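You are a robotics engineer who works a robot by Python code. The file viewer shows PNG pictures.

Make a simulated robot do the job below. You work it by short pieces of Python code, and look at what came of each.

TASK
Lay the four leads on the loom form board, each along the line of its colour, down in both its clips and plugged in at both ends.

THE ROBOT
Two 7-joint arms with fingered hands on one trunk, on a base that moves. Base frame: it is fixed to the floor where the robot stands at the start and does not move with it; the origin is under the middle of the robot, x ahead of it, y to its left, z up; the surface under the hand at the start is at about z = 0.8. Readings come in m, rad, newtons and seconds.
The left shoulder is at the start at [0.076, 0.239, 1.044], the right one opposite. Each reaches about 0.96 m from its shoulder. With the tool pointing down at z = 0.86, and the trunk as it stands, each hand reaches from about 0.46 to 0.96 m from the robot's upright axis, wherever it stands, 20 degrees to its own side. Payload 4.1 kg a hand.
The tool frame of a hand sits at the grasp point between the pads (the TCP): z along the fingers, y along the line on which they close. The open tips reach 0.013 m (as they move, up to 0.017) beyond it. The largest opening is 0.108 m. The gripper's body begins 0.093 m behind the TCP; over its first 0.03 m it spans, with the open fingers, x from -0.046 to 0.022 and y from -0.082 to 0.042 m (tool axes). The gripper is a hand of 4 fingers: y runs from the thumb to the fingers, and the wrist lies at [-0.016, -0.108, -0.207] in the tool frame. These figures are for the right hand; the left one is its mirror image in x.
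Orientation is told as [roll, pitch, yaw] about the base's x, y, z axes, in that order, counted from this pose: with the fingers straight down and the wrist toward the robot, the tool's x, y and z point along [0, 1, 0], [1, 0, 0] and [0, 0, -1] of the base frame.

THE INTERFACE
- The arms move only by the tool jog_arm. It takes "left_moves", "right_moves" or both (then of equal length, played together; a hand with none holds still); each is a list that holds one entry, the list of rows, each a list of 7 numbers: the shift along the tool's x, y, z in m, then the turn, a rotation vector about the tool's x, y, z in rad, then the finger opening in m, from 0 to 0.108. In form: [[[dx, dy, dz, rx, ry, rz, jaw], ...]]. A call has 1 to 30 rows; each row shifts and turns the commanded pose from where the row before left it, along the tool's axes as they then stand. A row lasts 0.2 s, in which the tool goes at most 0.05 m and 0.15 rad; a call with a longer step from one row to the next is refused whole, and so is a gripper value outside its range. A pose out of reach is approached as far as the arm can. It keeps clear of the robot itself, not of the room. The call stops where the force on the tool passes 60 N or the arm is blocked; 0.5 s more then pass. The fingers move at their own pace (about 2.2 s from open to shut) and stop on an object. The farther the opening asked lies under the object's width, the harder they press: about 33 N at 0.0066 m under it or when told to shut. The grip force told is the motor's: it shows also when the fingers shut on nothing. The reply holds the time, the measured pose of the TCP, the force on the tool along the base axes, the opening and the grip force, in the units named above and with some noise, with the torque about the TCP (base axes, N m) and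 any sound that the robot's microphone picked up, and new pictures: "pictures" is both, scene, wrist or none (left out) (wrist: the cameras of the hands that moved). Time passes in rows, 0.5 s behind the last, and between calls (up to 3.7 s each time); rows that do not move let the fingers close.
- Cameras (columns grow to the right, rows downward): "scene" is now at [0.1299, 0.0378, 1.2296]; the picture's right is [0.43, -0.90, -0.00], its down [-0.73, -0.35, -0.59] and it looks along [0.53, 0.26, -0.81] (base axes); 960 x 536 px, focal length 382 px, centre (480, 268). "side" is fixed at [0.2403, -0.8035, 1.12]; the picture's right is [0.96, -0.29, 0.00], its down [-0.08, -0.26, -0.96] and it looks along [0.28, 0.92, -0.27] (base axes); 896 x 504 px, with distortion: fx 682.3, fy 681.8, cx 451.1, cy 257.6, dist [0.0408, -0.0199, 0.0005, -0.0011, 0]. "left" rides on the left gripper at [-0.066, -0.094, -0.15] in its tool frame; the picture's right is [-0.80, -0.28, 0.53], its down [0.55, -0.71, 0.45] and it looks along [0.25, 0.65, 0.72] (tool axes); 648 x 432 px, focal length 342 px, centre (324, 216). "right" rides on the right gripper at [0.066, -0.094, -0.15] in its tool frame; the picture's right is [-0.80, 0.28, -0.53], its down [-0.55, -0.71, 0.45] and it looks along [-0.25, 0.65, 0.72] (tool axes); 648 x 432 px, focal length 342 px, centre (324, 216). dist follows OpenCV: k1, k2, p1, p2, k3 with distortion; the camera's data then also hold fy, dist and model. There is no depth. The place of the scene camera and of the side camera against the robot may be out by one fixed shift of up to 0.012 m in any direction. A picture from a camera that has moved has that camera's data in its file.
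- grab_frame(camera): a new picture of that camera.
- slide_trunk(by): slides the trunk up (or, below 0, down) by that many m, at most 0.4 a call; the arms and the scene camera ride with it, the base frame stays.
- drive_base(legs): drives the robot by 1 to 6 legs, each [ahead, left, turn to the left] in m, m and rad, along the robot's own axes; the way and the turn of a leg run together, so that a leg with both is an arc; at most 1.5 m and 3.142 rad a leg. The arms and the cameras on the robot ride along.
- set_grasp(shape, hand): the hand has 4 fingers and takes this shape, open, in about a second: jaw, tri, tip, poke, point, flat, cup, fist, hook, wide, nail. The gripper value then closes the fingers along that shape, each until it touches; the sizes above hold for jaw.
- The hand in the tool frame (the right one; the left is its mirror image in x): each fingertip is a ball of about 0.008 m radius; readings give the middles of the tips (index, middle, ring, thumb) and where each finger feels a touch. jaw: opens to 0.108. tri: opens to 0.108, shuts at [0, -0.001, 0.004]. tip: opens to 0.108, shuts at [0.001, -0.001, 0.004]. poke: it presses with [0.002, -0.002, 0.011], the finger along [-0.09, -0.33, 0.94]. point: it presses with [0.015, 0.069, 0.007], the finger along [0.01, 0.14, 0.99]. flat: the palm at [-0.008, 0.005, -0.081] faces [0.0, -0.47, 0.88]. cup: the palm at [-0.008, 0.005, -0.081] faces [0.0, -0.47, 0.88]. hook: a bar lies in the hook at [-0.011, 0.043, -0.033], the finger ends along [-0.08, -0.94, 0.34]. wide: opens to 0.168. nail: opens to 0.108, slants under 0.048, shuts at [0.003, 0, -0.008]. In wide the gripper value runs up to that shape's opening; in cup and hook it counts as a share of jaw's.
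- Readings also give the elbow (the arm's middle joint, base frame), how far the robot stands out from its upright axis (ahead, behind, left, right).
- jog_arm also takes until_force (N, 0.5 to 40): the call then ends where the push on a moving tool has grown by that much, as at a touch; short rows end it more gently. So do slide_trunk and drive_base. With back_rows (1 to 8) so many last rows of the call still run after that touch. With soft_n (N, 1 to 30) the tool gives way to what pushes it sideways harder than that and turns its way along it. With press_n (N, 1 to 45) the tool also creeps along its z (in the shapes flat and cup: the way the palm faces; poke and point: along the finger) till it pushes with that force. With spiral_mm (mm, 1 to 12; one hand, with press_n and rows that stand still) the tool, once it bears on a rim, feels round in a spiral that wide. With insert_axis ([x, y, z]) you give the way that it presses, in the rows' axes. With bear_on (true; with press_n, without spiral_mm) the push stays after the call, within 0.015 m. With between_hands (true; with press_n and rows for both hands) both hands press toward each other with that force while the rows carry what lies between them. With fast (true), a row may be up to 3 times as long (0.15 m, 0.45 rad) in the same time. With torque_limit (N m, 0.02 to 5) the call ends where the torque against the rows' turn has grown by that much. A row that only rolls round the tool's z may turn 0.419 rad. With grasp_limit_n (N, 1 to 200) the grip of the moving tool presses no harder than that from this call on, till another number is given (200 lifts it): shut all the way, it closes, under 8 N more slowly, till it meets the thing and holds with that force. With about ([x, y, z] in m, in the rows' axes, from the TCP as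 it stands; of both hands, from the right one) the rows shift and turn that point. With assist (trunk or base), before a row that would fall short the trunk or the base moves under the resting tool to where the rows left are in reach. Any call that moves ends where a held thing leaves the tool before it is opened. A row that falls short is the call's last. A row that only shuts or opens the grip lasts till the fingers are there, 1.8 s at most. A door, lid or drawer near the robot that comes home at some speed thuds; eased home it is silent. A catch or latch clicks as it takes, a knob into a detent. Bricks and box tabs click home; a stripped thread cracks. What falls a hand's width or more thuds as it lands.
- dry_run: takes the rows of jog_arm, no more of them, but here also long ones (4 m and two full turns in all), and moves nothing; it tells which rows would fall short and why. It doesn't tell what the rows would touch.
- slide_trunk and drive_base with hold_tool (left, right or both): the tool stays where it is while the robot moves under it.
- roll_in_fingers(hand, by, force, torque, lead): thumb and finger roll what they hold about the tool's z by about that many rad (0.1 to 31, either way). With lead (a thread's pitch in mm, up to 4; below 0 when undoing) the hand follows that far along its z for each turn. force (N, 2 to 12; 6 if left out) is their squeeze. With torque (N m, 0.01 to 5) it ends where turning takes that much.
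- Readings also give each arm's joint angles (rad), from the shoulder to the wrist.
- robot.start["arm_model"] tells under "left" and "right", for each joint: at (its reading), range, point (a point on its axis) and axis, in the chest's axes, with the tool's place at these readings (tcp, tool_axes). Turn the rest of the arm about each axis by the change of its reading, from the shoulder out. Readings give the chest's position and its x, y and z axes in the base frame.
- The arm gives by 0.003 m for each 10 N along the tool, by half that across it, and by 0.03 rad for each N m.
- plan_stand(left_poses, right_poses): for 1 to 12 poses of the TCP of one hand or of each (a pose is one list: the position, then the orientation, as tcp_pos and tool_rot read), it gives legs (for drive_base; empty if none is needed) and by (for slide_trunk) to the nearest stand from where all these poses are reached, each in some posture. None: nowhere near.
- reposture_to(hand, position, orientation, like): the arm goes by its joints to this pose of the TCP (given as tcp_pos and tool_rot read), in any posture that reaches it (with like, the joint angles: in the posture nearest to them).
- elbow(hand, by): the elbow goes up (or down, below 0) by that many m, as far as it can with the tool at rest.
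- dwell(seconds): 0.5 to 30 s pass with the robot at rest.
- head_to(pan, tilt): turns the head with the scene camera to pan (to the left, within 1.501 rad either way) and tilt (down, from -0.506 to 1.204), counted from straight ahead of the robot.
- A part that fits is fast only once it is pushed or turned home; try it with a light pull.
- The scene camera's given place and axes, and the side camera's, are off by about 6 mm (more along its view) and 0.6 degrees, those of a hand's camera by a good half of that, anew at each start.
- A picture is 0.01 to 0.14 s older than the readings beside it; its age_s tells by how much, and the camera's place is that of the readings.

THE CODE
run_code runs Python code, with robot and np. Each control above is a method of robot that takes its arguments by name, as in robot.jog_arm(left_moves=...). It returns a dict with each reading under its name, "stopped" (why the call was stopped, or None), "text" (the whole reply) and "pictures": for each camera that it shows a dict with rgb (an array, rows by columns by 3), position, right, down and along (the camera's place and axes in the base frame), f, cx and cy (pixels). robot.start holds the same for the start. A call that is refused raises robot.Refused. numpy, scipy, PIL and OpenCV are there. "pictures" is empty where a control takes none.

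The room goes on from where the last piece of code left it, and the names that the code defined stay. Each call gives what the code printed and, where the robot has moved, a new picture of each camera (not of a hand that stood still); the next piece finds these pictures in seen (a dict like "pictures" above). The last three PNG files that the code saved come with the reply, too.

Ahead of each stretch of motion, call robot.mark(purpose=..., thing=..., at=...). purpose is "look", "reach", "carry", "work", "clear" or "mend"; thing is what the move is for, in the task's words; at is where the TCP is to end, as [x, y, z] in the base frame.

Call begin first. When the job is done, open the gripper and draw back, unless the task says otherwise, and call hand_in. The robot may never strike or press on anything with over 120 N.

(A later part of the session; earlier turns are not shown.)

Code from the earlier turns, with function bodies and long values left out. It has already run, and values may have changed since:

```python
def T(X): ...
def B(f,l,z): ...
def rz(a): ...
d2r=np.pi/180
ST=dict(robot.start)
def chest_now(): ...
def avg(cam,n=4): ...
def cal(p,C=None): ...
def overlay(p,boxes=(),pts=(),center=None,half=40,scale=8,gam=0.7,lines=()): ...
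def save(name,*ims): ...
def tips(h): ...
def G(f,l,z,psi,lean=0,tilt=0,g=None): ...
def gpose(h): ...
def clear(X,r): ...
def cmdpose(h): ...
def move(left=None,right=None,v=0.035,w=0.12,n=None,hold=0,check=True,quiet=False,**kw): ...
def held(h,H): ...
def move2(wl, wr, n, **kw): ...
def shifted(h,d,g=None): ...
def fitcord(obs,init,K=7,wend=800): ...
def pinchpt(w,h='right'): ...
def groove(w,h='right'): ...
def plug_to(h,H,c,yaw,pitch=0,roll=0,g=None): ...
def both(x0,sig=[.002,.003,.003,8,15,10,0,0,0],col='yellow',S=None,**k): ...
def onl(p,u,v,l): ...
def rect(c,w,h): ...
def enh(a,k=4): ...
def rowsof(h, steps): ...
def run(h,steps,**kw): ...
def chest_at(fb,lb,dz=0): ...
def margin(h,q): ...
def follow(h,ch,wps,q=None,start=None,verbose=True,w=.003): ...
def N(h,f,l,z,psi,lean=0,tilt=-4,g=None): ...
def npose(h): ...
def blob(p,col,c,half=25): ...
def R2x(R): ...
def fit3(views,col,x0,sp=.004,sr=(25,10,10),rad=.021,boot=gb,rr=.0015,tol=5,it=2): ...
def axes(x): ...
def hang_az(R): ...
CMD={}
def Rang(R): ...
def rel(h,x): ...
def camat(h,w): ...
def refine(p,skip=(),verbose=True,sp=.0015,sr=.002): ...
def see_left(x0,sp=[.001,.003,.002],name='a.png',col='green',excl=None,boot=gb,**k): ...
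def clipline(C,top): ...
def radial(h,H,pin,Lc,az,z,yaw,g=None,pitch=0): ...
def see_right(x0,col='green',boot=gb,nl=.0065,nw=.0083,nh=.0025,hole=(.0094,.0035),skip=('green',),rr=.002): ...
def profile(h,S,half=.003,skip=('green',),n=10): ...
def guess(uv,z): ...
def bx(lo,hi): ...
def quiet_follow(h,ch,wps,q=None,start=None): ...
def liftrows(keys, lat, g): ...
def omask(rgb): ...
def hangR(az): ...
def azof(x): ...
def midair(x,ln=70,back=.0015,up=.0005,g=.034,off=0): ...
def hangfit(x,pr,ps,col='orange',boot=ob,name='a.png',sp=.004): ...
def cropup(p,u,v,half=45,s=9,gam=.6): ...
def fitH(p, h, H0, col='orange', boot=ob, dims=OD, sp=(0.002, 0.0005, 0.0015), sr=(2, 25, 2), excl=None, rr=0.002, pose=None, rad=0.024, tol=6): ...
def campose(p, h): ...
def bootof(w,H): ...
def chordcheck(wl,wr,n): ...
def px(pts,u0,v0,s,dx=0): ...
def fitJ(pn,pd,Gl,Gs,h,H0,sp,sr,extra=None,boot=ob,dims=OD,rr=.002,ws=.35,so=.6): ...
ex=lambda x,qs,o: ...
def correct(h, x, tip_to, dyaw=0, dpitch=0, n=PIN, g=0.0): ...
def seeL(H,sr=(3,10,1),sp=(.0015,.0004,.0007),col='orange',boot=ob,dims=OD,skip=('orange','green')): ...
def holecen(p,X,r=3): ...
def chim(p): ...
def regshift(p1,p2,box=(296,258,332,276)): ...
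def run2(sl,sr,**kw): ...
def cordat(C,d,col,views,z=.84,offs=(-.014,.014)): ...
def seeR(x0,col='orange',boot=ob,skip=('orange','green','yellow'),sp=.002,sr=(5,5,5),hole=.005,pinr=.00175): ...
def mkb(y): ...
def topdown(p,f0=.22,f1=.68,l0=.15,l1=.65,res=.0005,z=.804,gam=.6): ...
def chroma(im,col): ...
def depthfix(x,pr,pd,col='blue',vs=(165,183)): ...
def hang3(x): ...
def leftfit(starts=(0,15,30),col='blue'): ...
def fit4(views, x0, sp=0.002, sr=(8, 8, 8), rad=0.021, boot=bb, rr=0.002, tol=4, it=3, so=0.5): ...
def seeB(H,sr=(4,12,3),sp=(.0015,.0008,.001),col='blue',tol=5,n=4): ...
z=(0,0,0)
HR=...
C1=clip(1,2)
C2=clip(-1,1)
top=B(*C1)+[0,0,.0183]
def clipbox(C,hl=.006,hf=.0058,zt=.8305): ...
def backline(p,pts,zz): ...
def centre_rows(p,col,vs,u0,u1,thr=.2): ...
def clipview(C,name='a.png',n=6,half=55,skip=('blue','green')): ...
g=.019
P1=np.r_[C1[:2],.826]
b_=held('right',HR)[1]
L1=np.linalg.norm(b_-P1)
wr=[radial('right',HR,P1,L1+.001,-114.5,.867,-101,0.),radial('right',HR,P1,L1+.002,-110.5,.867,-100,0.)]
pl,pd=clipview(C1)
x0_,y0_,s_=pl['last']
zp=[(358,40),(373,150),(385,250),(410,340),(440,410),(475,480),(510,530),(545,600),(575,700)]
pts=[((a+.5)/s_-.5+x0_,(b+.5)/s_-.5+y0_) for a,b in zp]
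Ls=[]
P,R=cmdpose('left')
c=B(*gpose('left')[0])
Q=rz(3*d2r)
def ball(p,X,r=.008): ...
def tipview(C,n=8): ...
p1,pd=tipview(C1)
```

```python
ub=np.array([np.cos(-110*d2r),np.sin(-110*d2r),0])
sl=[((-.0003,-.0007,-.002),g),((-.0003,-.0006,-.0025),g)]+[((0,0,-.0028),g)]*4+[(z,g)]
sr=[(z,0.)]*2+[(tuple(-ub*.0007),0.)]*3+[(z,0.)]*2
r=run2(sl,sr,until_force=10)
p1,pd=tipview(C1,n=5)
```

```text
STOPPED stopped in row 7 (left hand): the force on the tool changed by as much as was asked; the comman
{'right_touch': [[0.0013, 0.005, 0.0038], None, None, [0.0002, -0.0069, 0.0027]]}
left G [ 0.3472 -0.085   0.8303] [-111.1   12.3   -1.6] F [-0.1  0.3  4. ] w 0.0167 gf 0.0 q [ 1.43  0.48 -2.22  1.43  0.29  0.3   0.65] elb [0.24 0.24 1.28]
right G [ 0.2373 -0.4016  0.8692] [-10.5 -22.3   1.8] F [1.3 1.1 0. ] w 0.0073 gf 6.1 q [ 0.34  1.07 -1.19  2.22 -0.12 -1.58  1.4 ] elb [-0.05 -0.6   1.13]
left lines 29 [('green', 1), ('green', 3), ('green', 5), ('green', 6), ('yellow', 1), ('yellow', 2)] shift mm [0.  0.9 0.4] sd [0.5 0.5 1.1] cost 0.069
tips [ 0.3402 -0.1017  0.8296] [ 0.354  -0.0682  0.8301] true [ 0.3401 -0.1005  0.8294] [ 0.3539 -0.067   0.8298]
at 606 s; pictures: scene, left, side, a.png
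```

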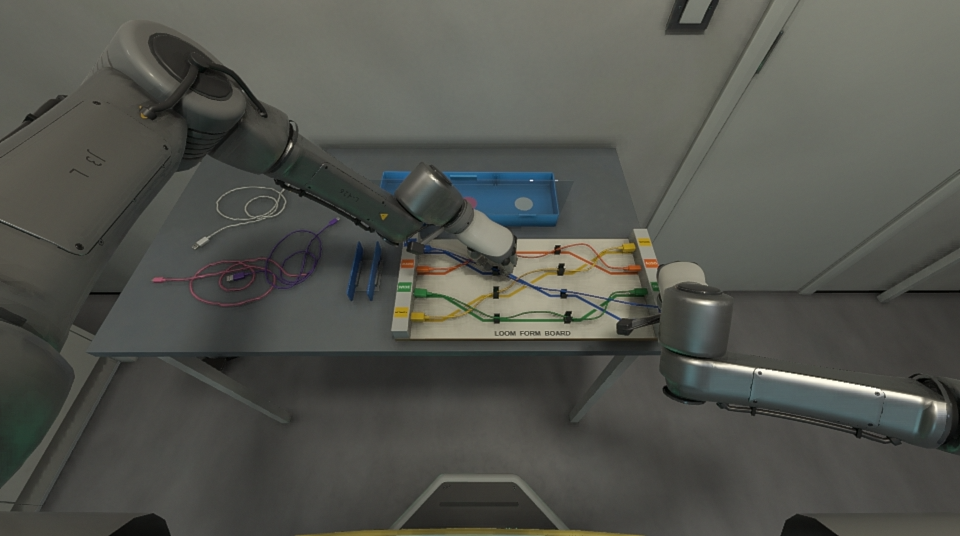

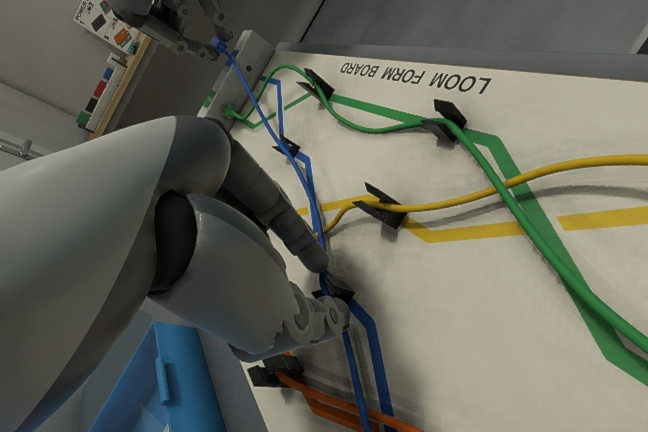

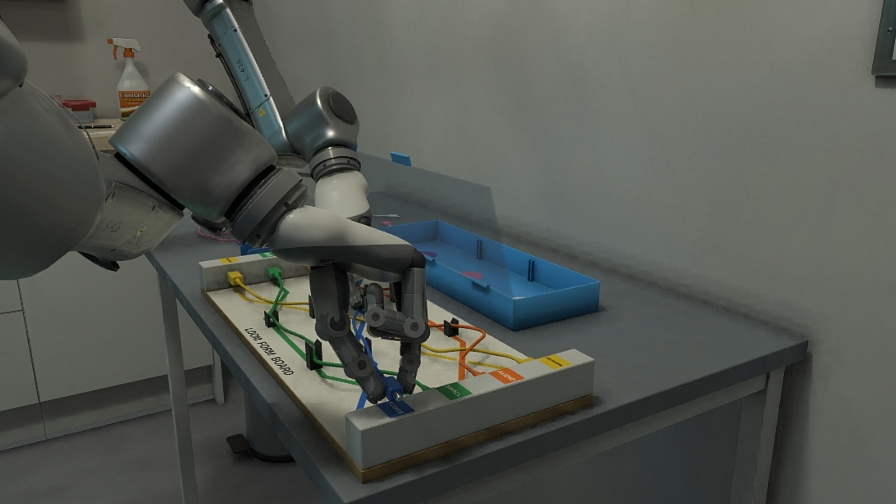

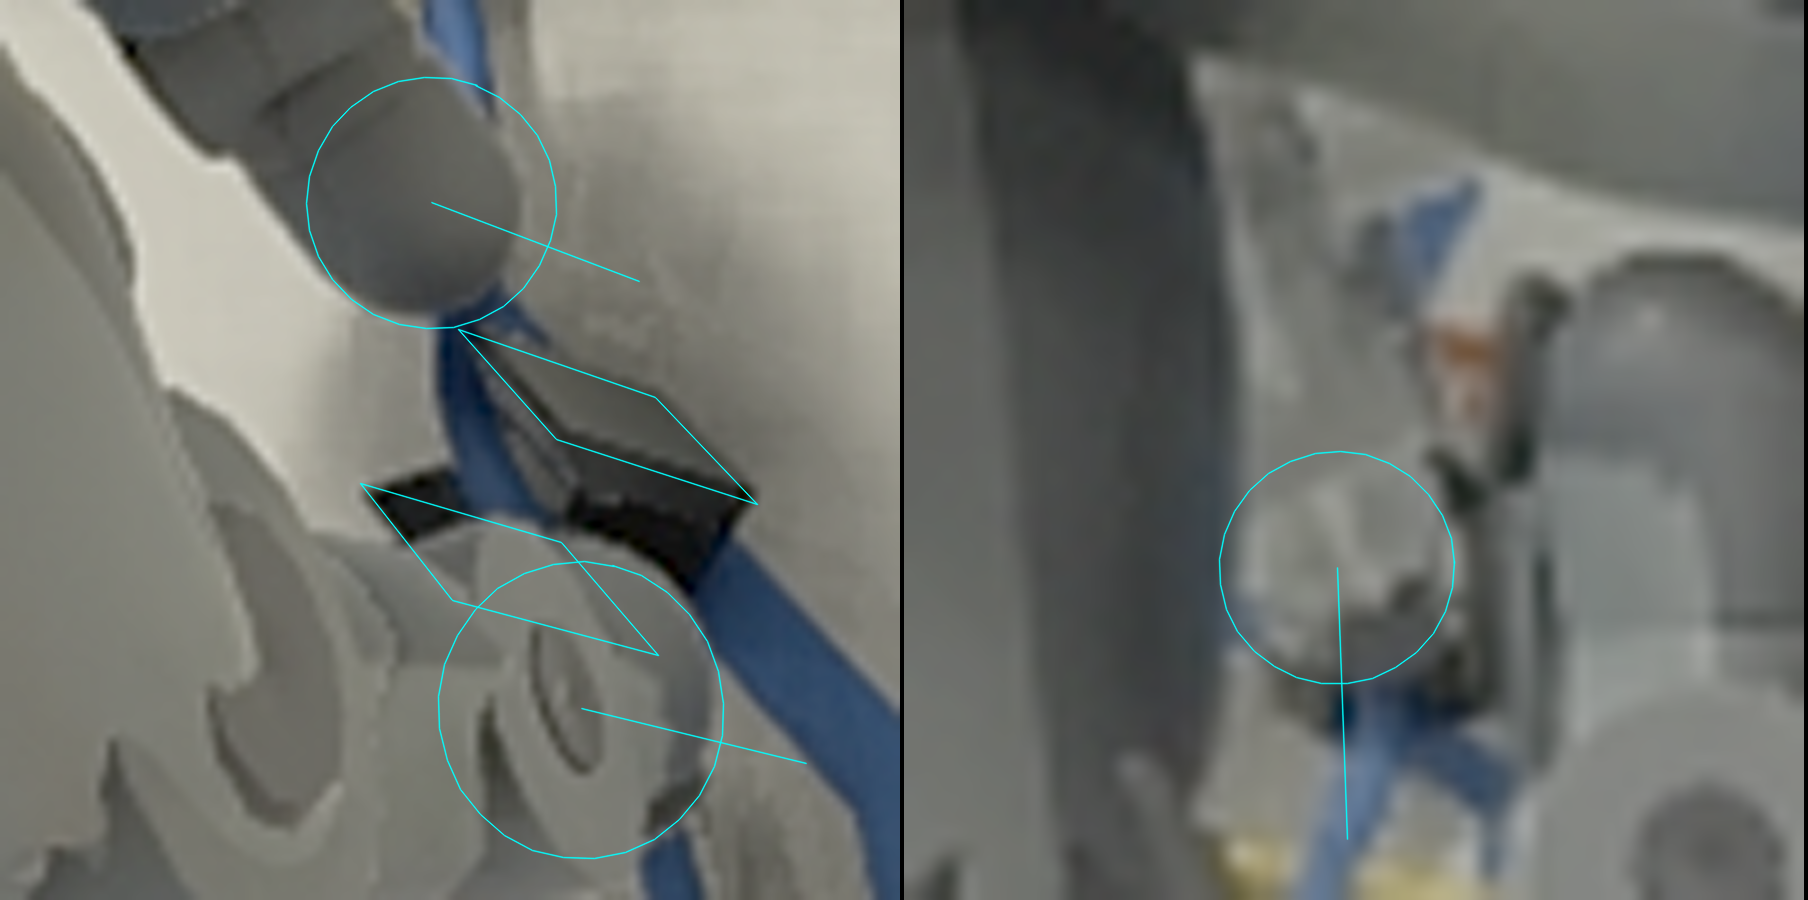

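```python
CMD['left']=None
g=.0135
r=run('left',[((.0003,0,.004),.019),((.0003,-.0002,.004),g),((0,0,.001),g),(z,g),(z,g)])
p1,pd=tipview(C1,n=6)
```

```text
STOPPED stopped in row 4 (left hand): the held thing left the tool; the commanded pose is now the measu
{'right_touch': [[0.0006, 0.0044, 0.0039], None, None, [0.0002, -0.0073, 0.0033]]}
left G [ 0.3475 -0.0857  0.8373] [-111.2   12.2   -1.4] F [ 1.2 -0.5  0.5] w 0.0134 gf 0.1 q [ 1.44  0.48 -2.22  1.44  0.29  0.3   0.65] elb [0.24 0.25 1.28]
left lines 29 [('green', 1), ('green', 3), ('green', 5), ('green', 6), ('yellow', 1), ('yellow', 2)] shift mm [-1.2  1.4 -0.4] sd [0.7 0.7 1.1] cost 0.061
tips [ 0.3407 -0.0986  0.8373] [ 0.3531 -0.0716  0.8382] true [ 0.3405 -0.0977  0.837 ] [ 0.3528 -0.0707  0.8379]
at 607 s; pictures: scene, left, side, a.png
```

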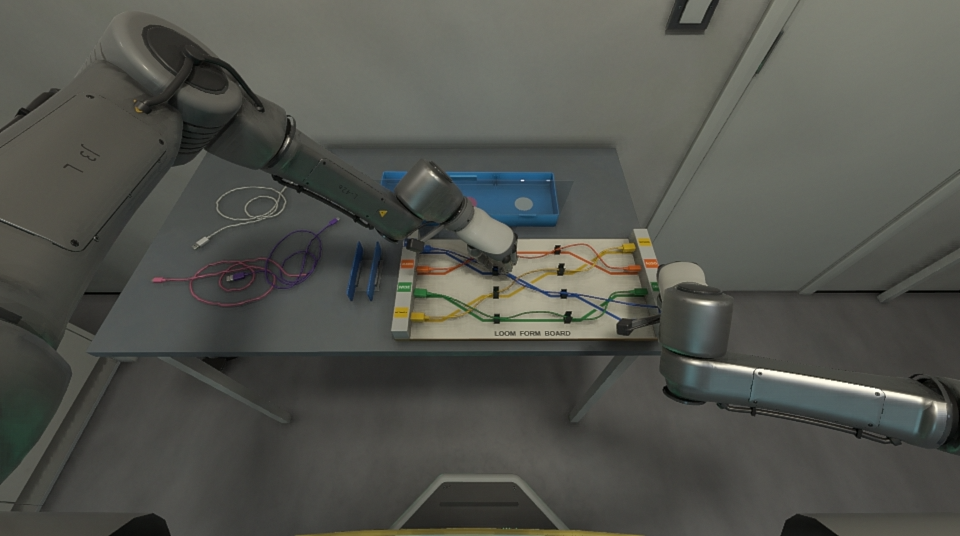

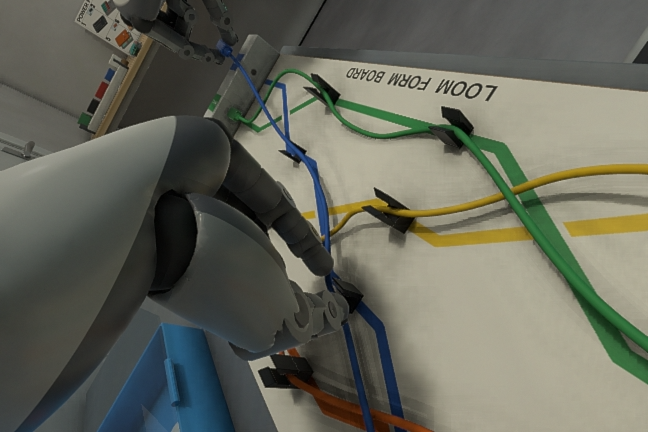

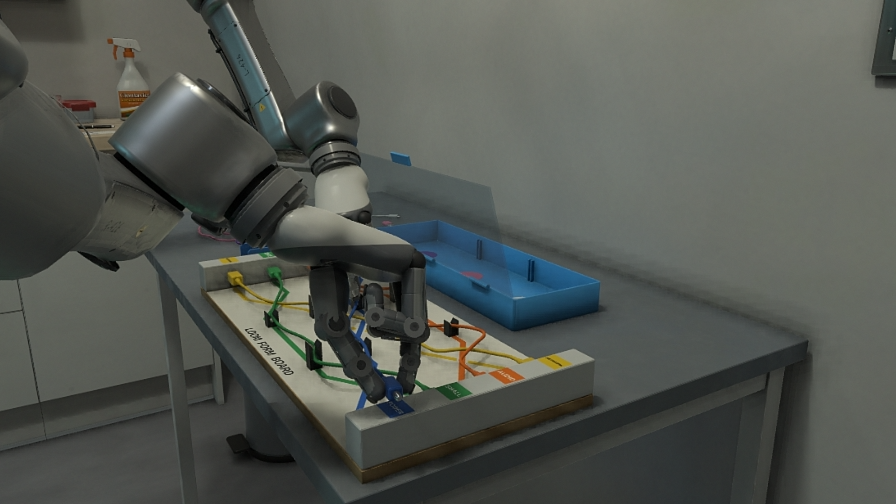

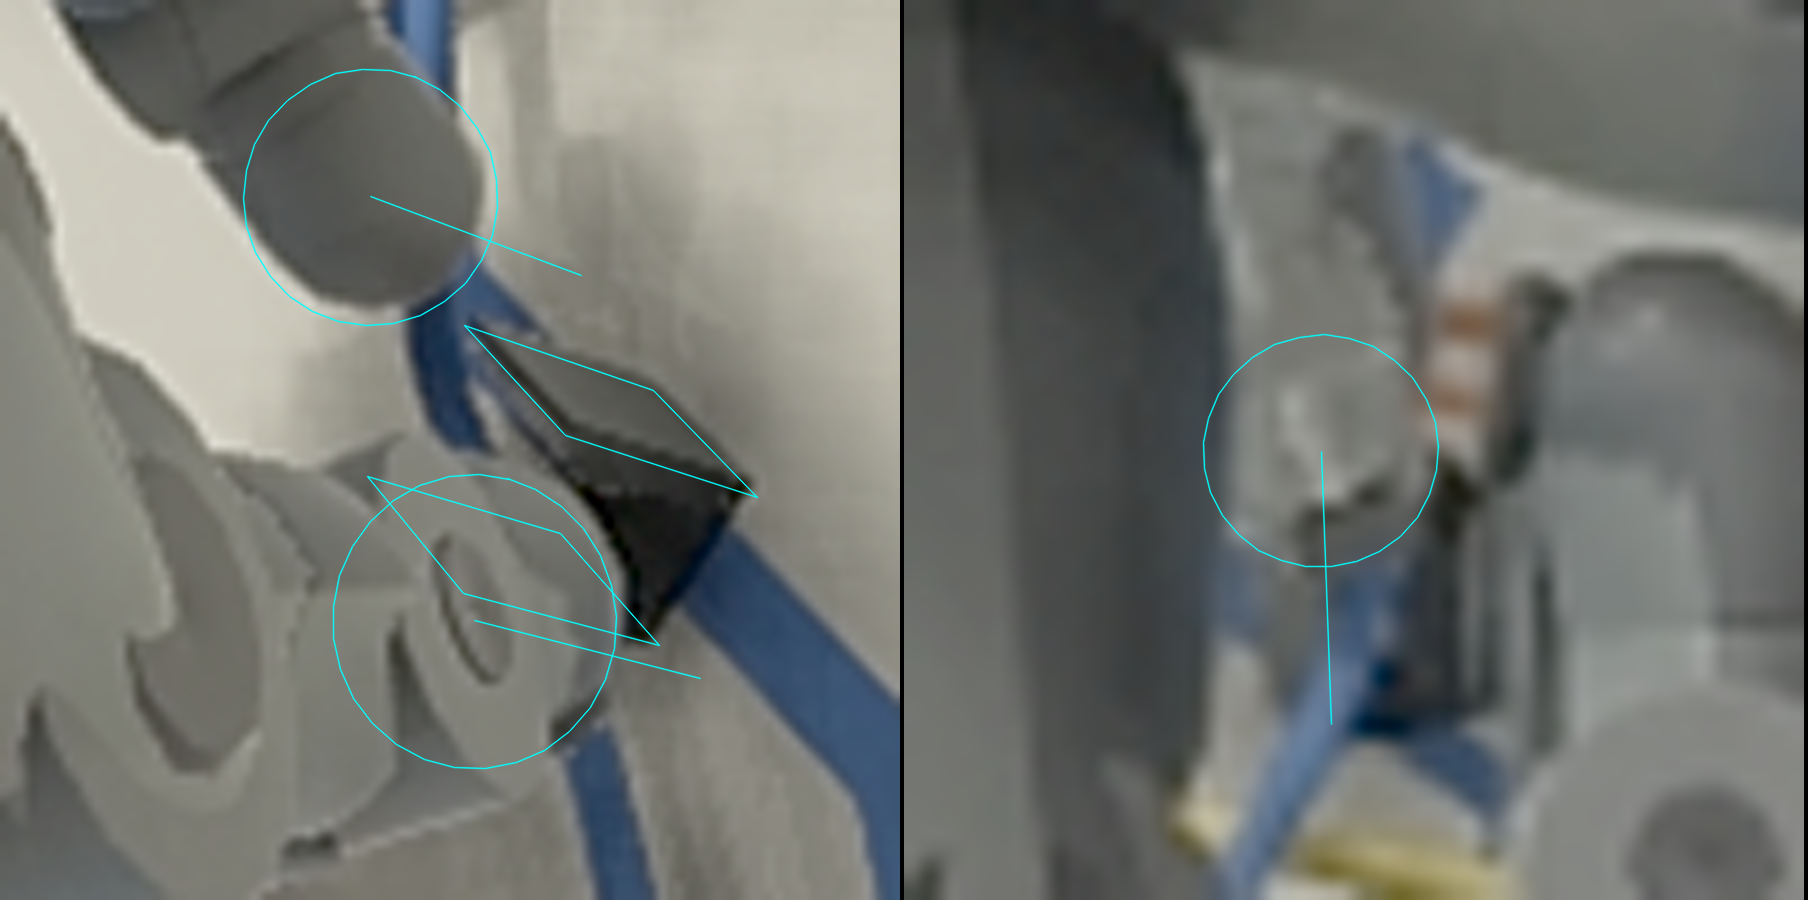

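```python
P,R=cmdpose('left');c=B(*gpose('left')[0]);Q=rz(2.5*d2r);g=.0135
w0=(c+B(.0016,0,-.001)+Q@(P-c),Q@R,g)
wl=[w0,(w0[0]+[0,0,-.007],w0[1],g),(w0[0]+[0,0,-.0145],w0[1],g)]
wr=[shifted('right',(0,0,0)),shifted('right',(0,0,0)),shifted('right',tuple(-ub*.001))]
r=move2(wl,wr,[2,3,4],hold=2,until_force=22)
p1,pd=tipview(C1,n=5)
```

```text
{'right_touch': [[0.0007, 0.0051, 0.0038], None, None, [0.0001, -0.0064, 0.0036]]}
left G [ 0.3485 -0.0843  0.8225] [-109.    12.2   -1.7] F [-0.1  0.6  5.6] w 0.0134 gf 0.0 q [ 1.41  0.47 -2.21  1.42  0.29  0.27  0.66] elb [0.23 0.25 1.27]
right G [ 0.2381 -0.4018  0.8677] [-10.5 -22.3   1.8] F [-0.1  0.2 -0.1] w 0.0069 gf 6.3 q [ 0.34  1.07 -1.19  2.22 -0.12 -1.58  1.4 ] elb [-0.05 -0.6   1.12]
left lines 29 [('green', 1), ('green', 3), ('green', 5), ('green', 6), ('yellow', 1), ('yellow', 3)] shift mm [0.5 1.1 0. ] sd [0.6 0.4 1. ] cost 0.078
tips [ 0.3435 -0.0985  0.823 ] [ 0.3533 -0.0695  0.8228] true [ 0.3435 -0.099   0.8232] [ 0.3535 -0.07    0.823 ]
at 610 s; pictures: scene, left, side, a.png
```

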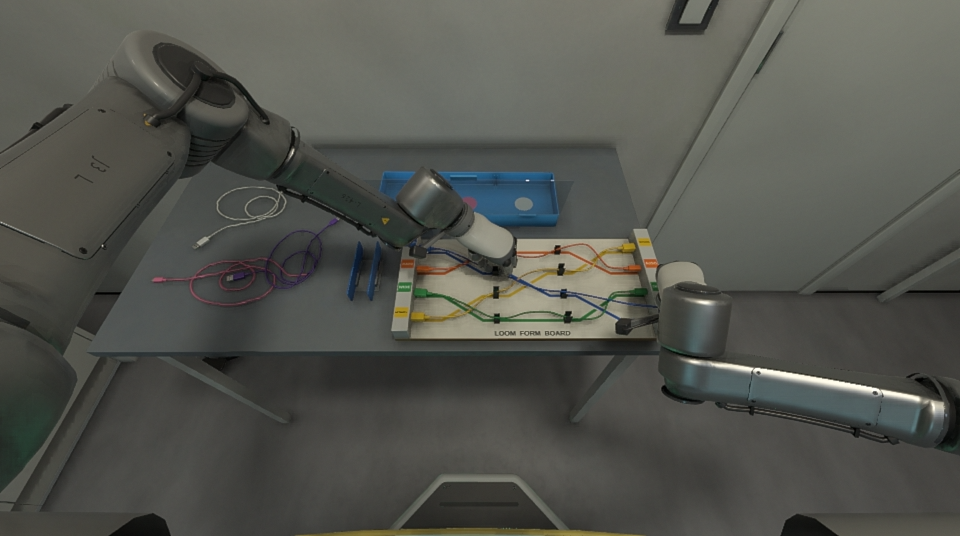

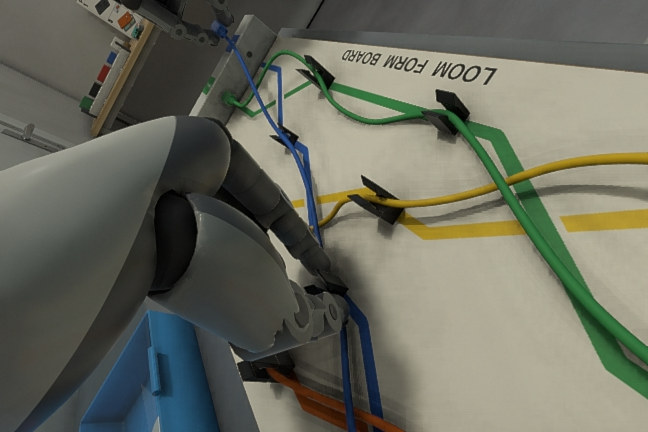

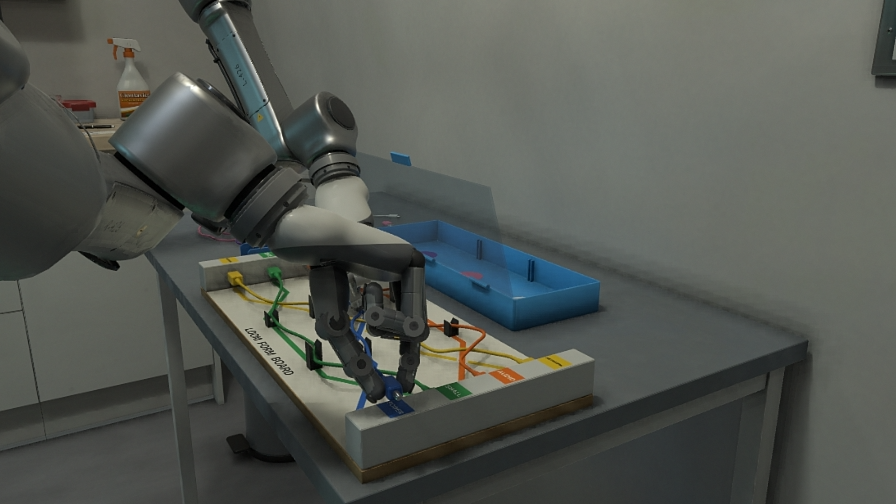

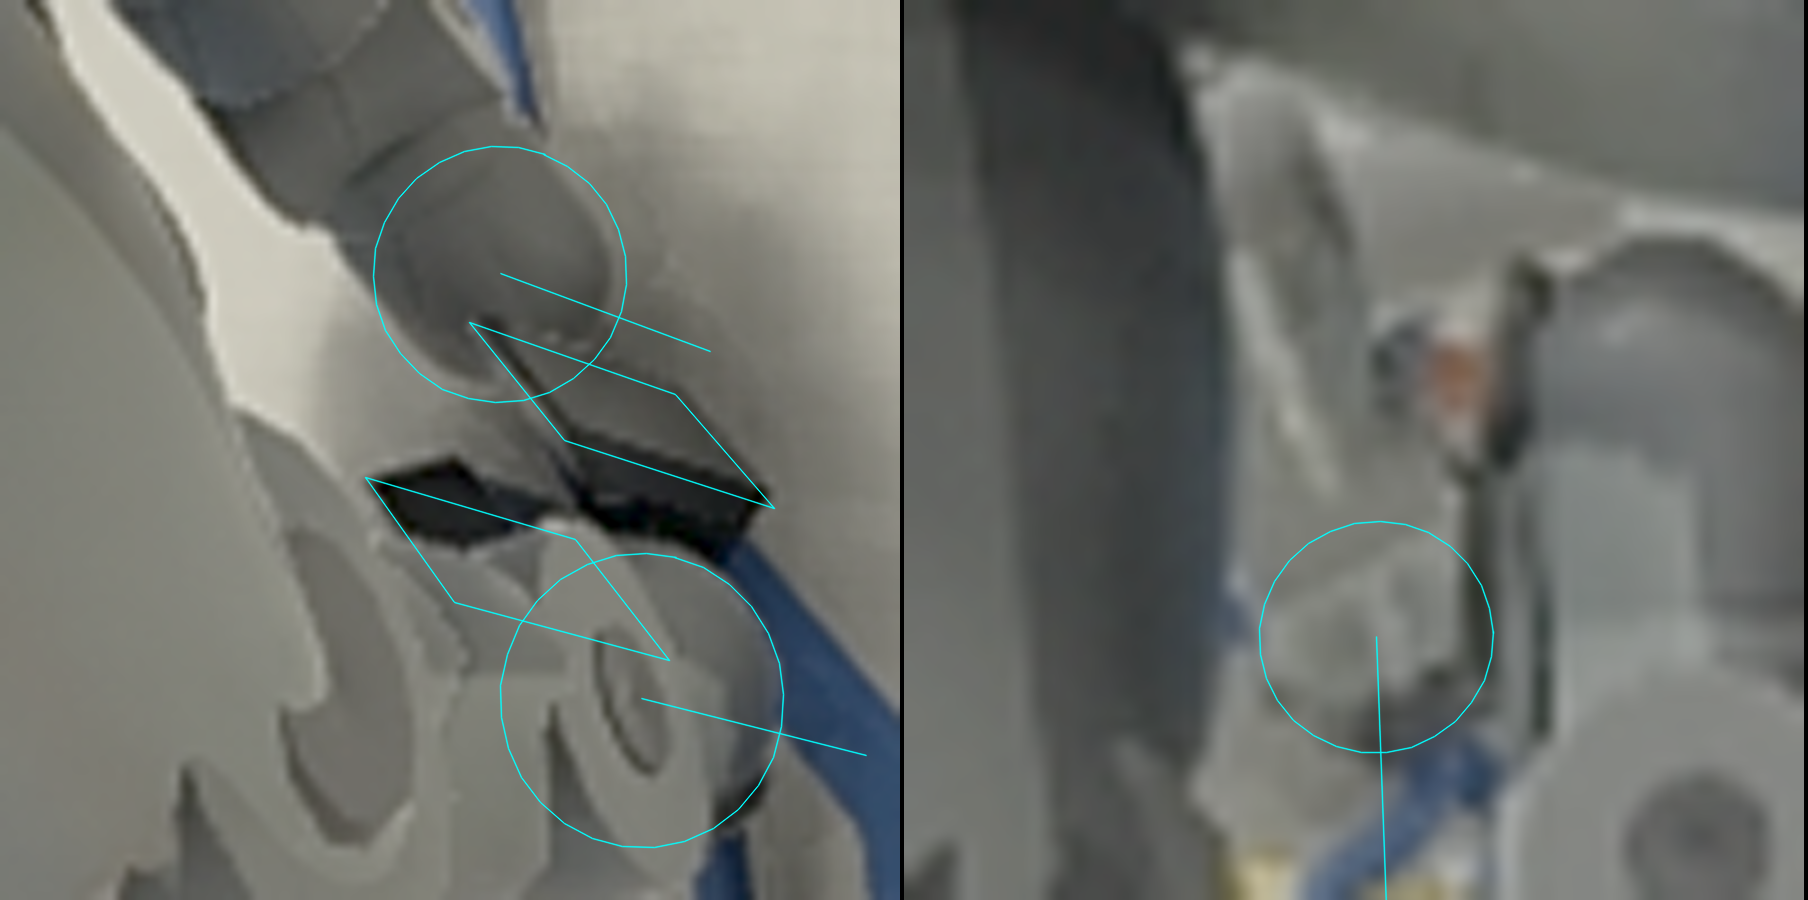

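```python
robot.mark(purpose='reach',thing='blue lead (at its right clip)',at=[float(v) for v in G(C2[0],C2[1],.853,-107,6,-1)[0]])
r=move(left=[G(.3485,-.0845,.838,-109,12,-1,.0135),G(.344,-.096,.862,-108,10,-1,.0135)],n=5)
pl,pd=clipview(C1,half=45)
```

```text
{'right_touch': [[0.0011, 0.0048, 0.0044], None, None, [0.0002, -0.0071, 0.0035]]}
left G [ 0.3431 -0.0968  0.8622] [-108.    10.3   -0.9] F [-0.6 -0.3  0.2] w 0.0134 gf 0.0 q [ 1.5   0.49 -2.22  1.5   0.31  0.27  0.73] elb [0.24 0.24 1.3 ]
tips [ 0.3377 -0.1108  0.8612] [ 0.3477 -0.0818  0.8623]
at 611 s; pictures: scene, left, side, a.png
```

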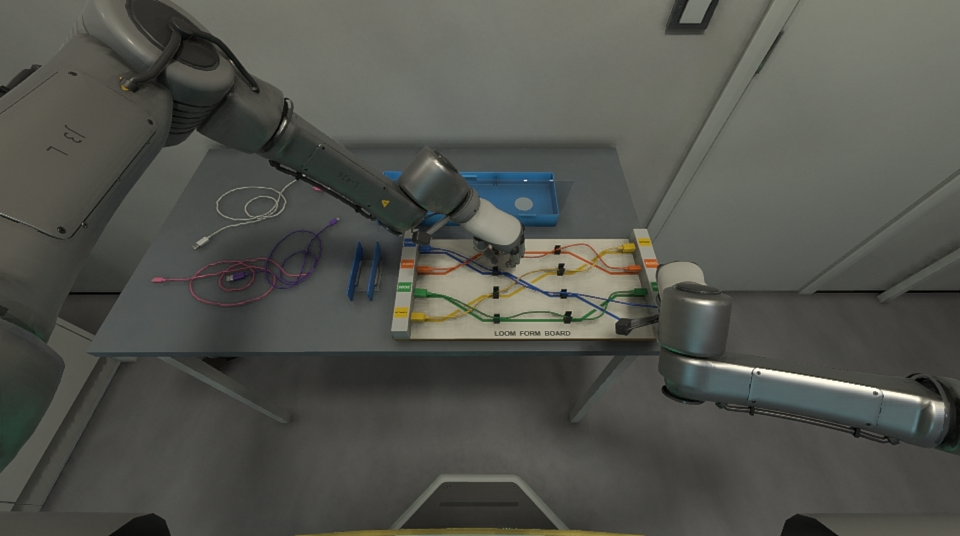

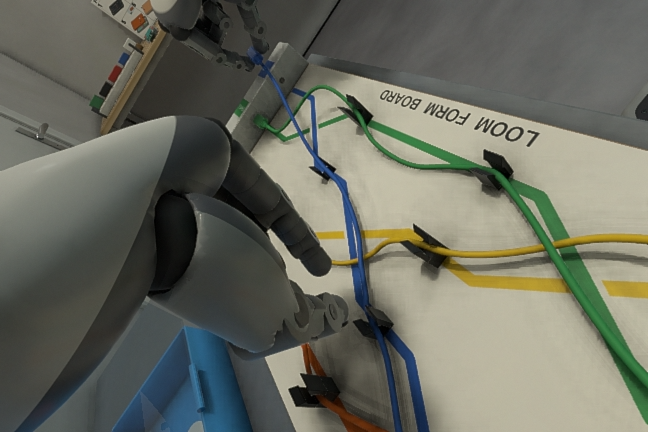

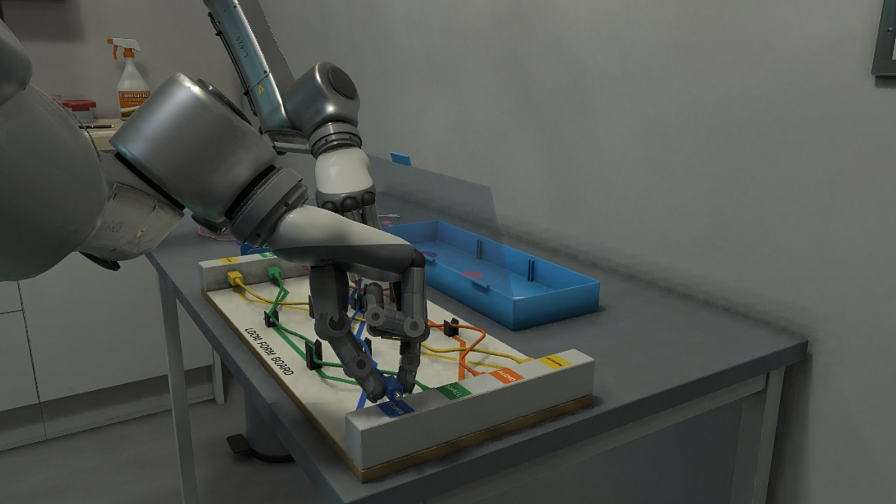

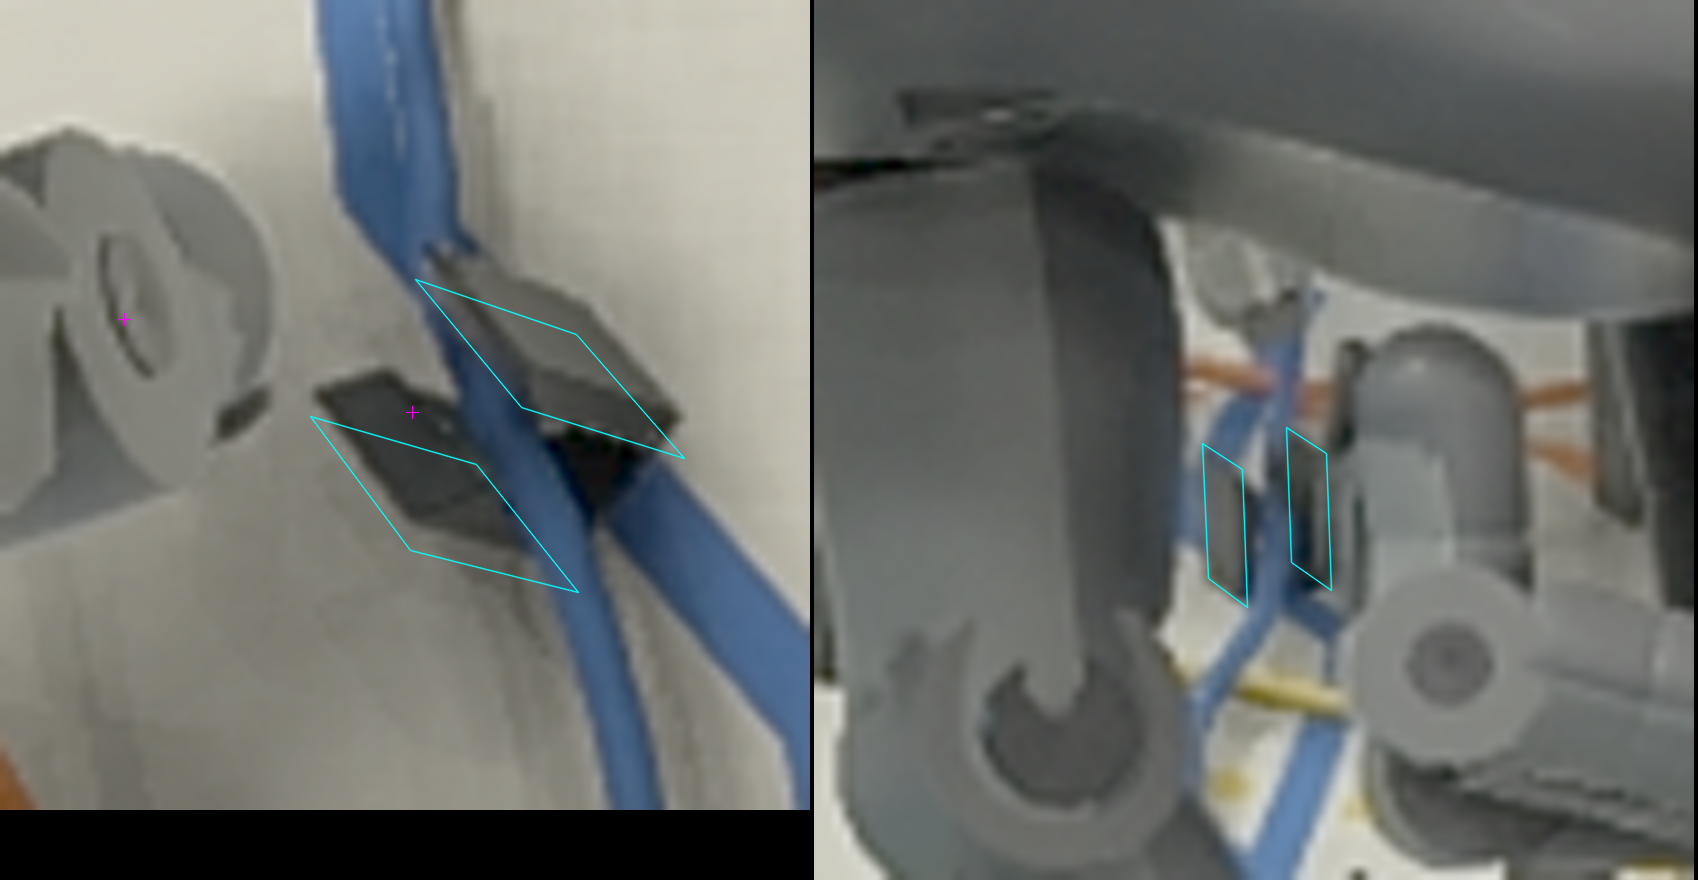

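```python
wl=[G(.32,-.16,.872,-108,10,-1,.0135),G(C2[0],C2[1],.856,-108,10,-1,.0135)]
follow('left',chest_now(),wl+[G(C2[0],C2[1],.823,-108,10,-1)])
r=move(left=wl,n=8,hold=1)
p1,pd=tipview(C2,n=8)
```

```text
[ 0.319 -0.16   0.876] err 0.0000 marg 0.35 q [ 1.53  0.38 -2.2   1.51  0.35  0.19  0.79] elb [0.25 0.2  1.3 ] {}
[ 0.295 -0.221  0.86 ] err 0.0000 marg 0.38 q [ 1.51  0.24 -2.18  1.45  0.38  0.13  0.82] elb [0.24 0.15 1.28] {}
[ 0.295 -0.221  0.827] err 0.0000 marg 0.38 q [ 1.44  0.21 -2.18  1.37  0.38  0.14  0.79] elb [0.24 0.14 1.25] {}
{'right_touch': [[0.0004, 0.0053, 0.0043], None, None, [-0.0002, -0.0076, 0.0033]]}
left G [ 0.2956 -0.222   0.8577] [-108.1   10.1   -1.4] F [0.1 0.2 0. ] w 0.0134 gf 0.0 q [ 1.52  0.24 -2.18  1.46  0.37  0.12  0.83] elb [0.24 0.15 1.29]
left lines 20 [('green', 3), ('green', 5), ('orange', 5)] shift mm [ 0.   1.2 -0.8] sd [0.5 1.3 1. ] cost 0.011
tips [ 0.2901 -0.2359  0.8566] [ 0.3002 -0.2071  0.8579] true [ 0.2906 -0.2346  0.8548] [ 0.3007 -0.2057  0.856 ]
at 613 s; pictures: scene, left, side, a.png
```

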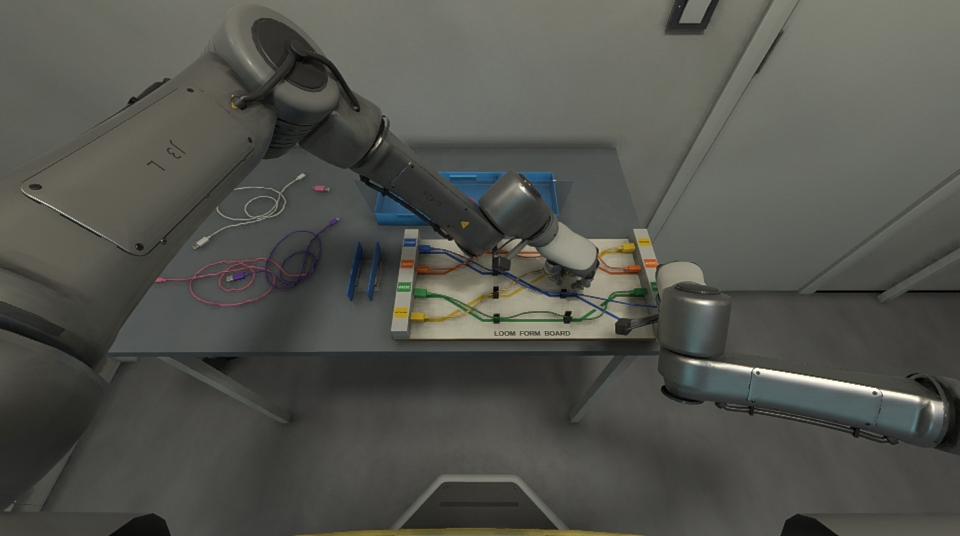

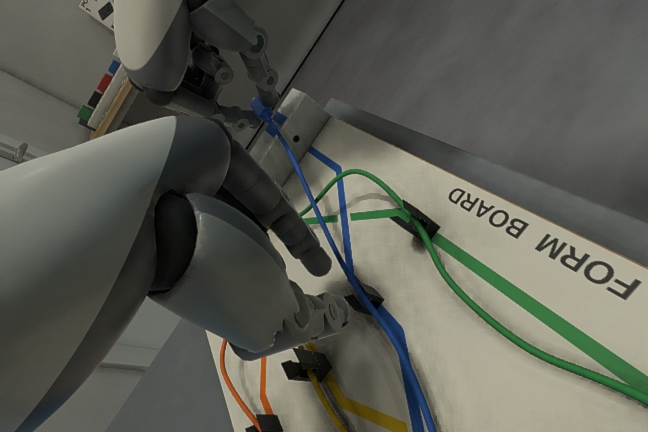

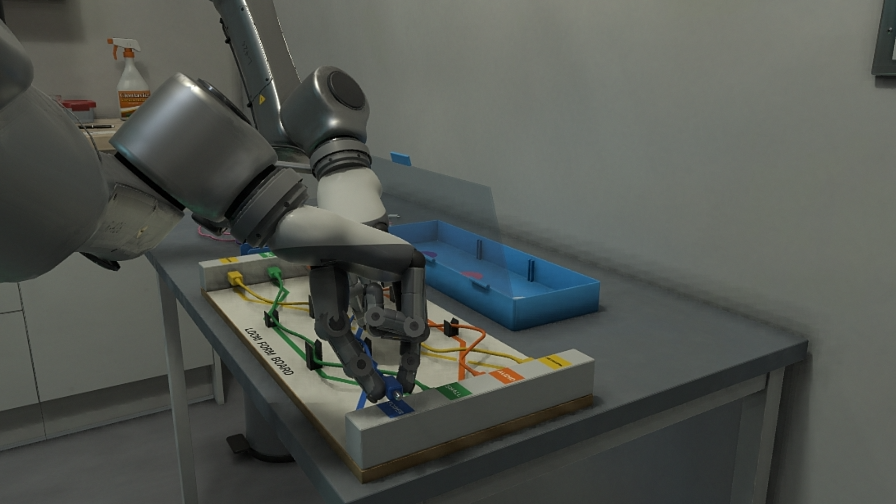

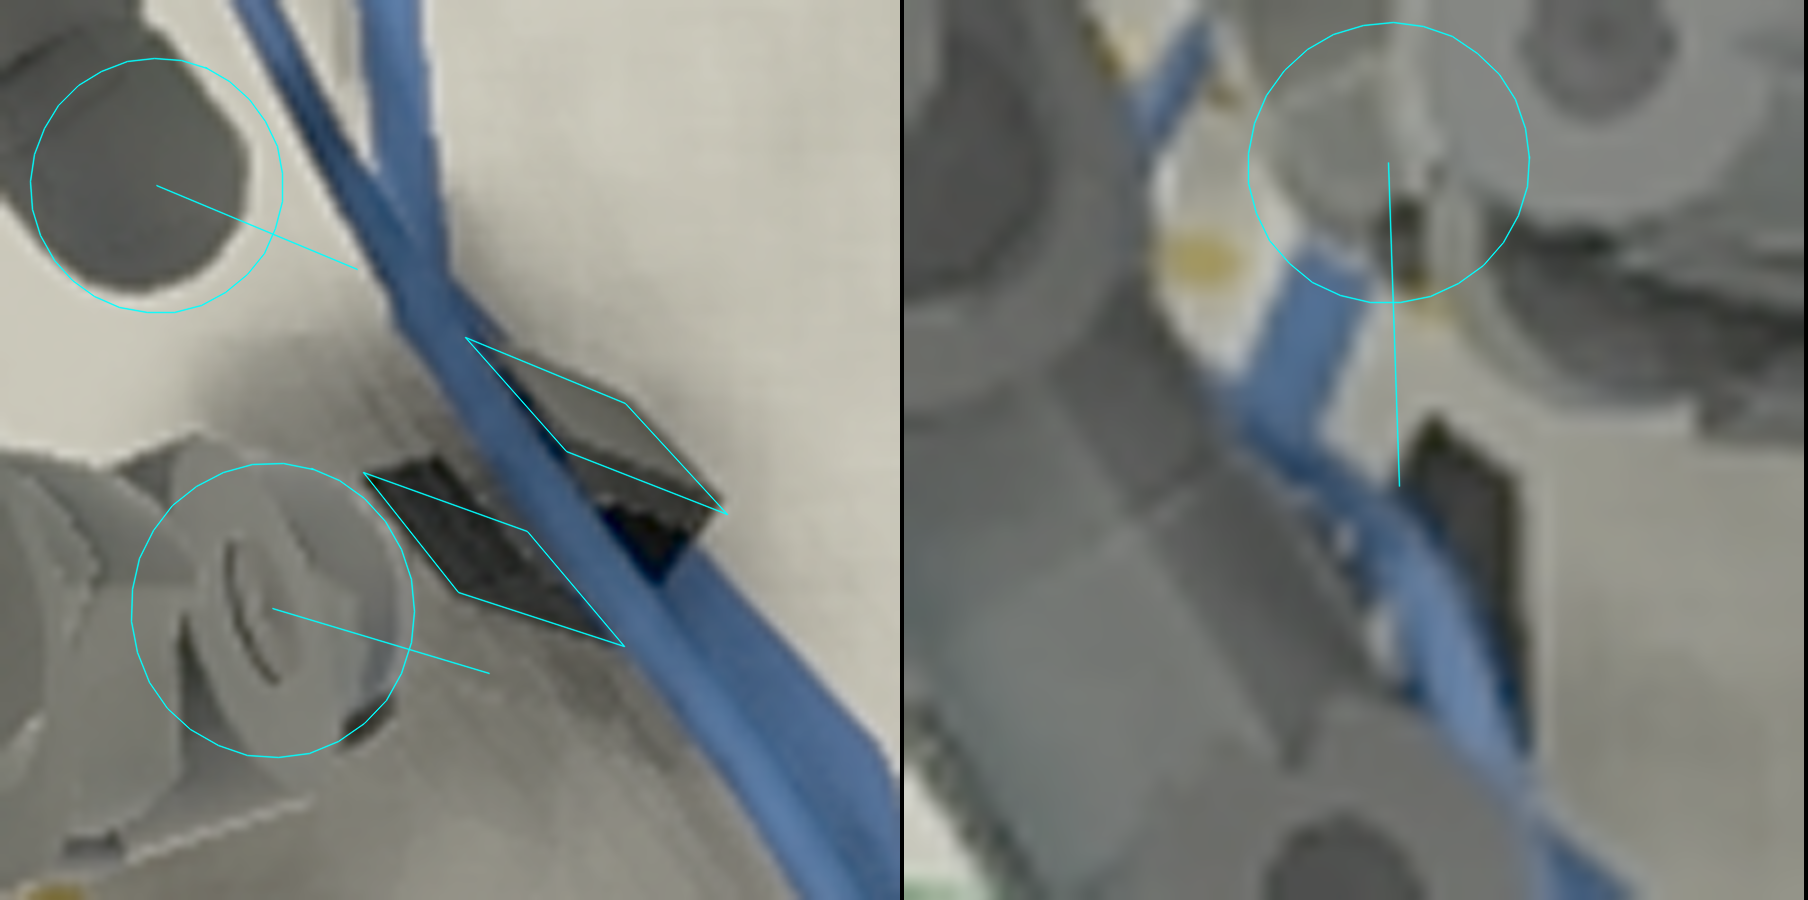

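```python
x0_,y0_,s_=p1['last']
zp=[(257,10),(310,105),(365,200),(425,305),(470,385),(520,465),(570,540),(625,615),(690,700),(760,790),(825,880)]
pts=[((a+.5)/s_-.5+x0_,(b+.5)/s_-.5+y0_) for a,b in zp]
Ls=[];top2=B(*C2)+[0,0,.0183]
for zz in (.825,.829,.833,.837):
    L=backline(p1,pts,zz);Ls.append(L);print(zz);print(np.round(np.array([T(X) for X in L])[:,:2].T,4))
pd=avg('side',12)
save('a.png',overlay(pd,center=top2,half=25,scale=18,gam=.5,lines=Ls+clipbox(C2)),enh(overlay(pd,center=top2,half=25,scale=18,gam=.7),2))
```

```text
0.825
[[ 0.2862  0.2882  0.2899  0.2918  0.2931  0.2941  0.2949  0.2954  0.2957  0.296   0.2966]
 [-0.2673 -0.2567 -0.2466 -0.2363 -0.2289 -0.2215 -0.2148 -0.2081 -0.2007 -0.1933 -0.1866]]
0.829
[[ 0.2851  0.287   0.2887  0.2905  0.2919  0.2929  0.2936  0.294   0.2944  0.2947  0.2952]
 [-0.2632 -0.2528 -0.243  -0.2329 -0.2257 -0.2185 -0.2119 -0.2054 -0.1982 -0.191  -0.1844]]
0.833
[[ 0.284   0.2859  0.2875  0.2893  0.2906  0.2916  0.2923  0.2927  0.2931  0.2934  0.2939]
 [-0.2591 -0.249  -0.2394 -0.2295 -0.2225 -0.2155 -0.2091 -0.2027 -0.1957 -0.1887 -0.1823]]
0.837
[[ 0.2829  0.2847  0.2864  0.2881  0.2893  0.2903  0.291   0.2914  0.2917  0.292   0.2925]
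 [-0.2549 -0.2451 -0.2358 -0.2261 -0.2193 -0.2125 -0.2062 -0.2    -0.1932 -0.1864 -0.1801]]
at 613 s; pictures: a.png
```

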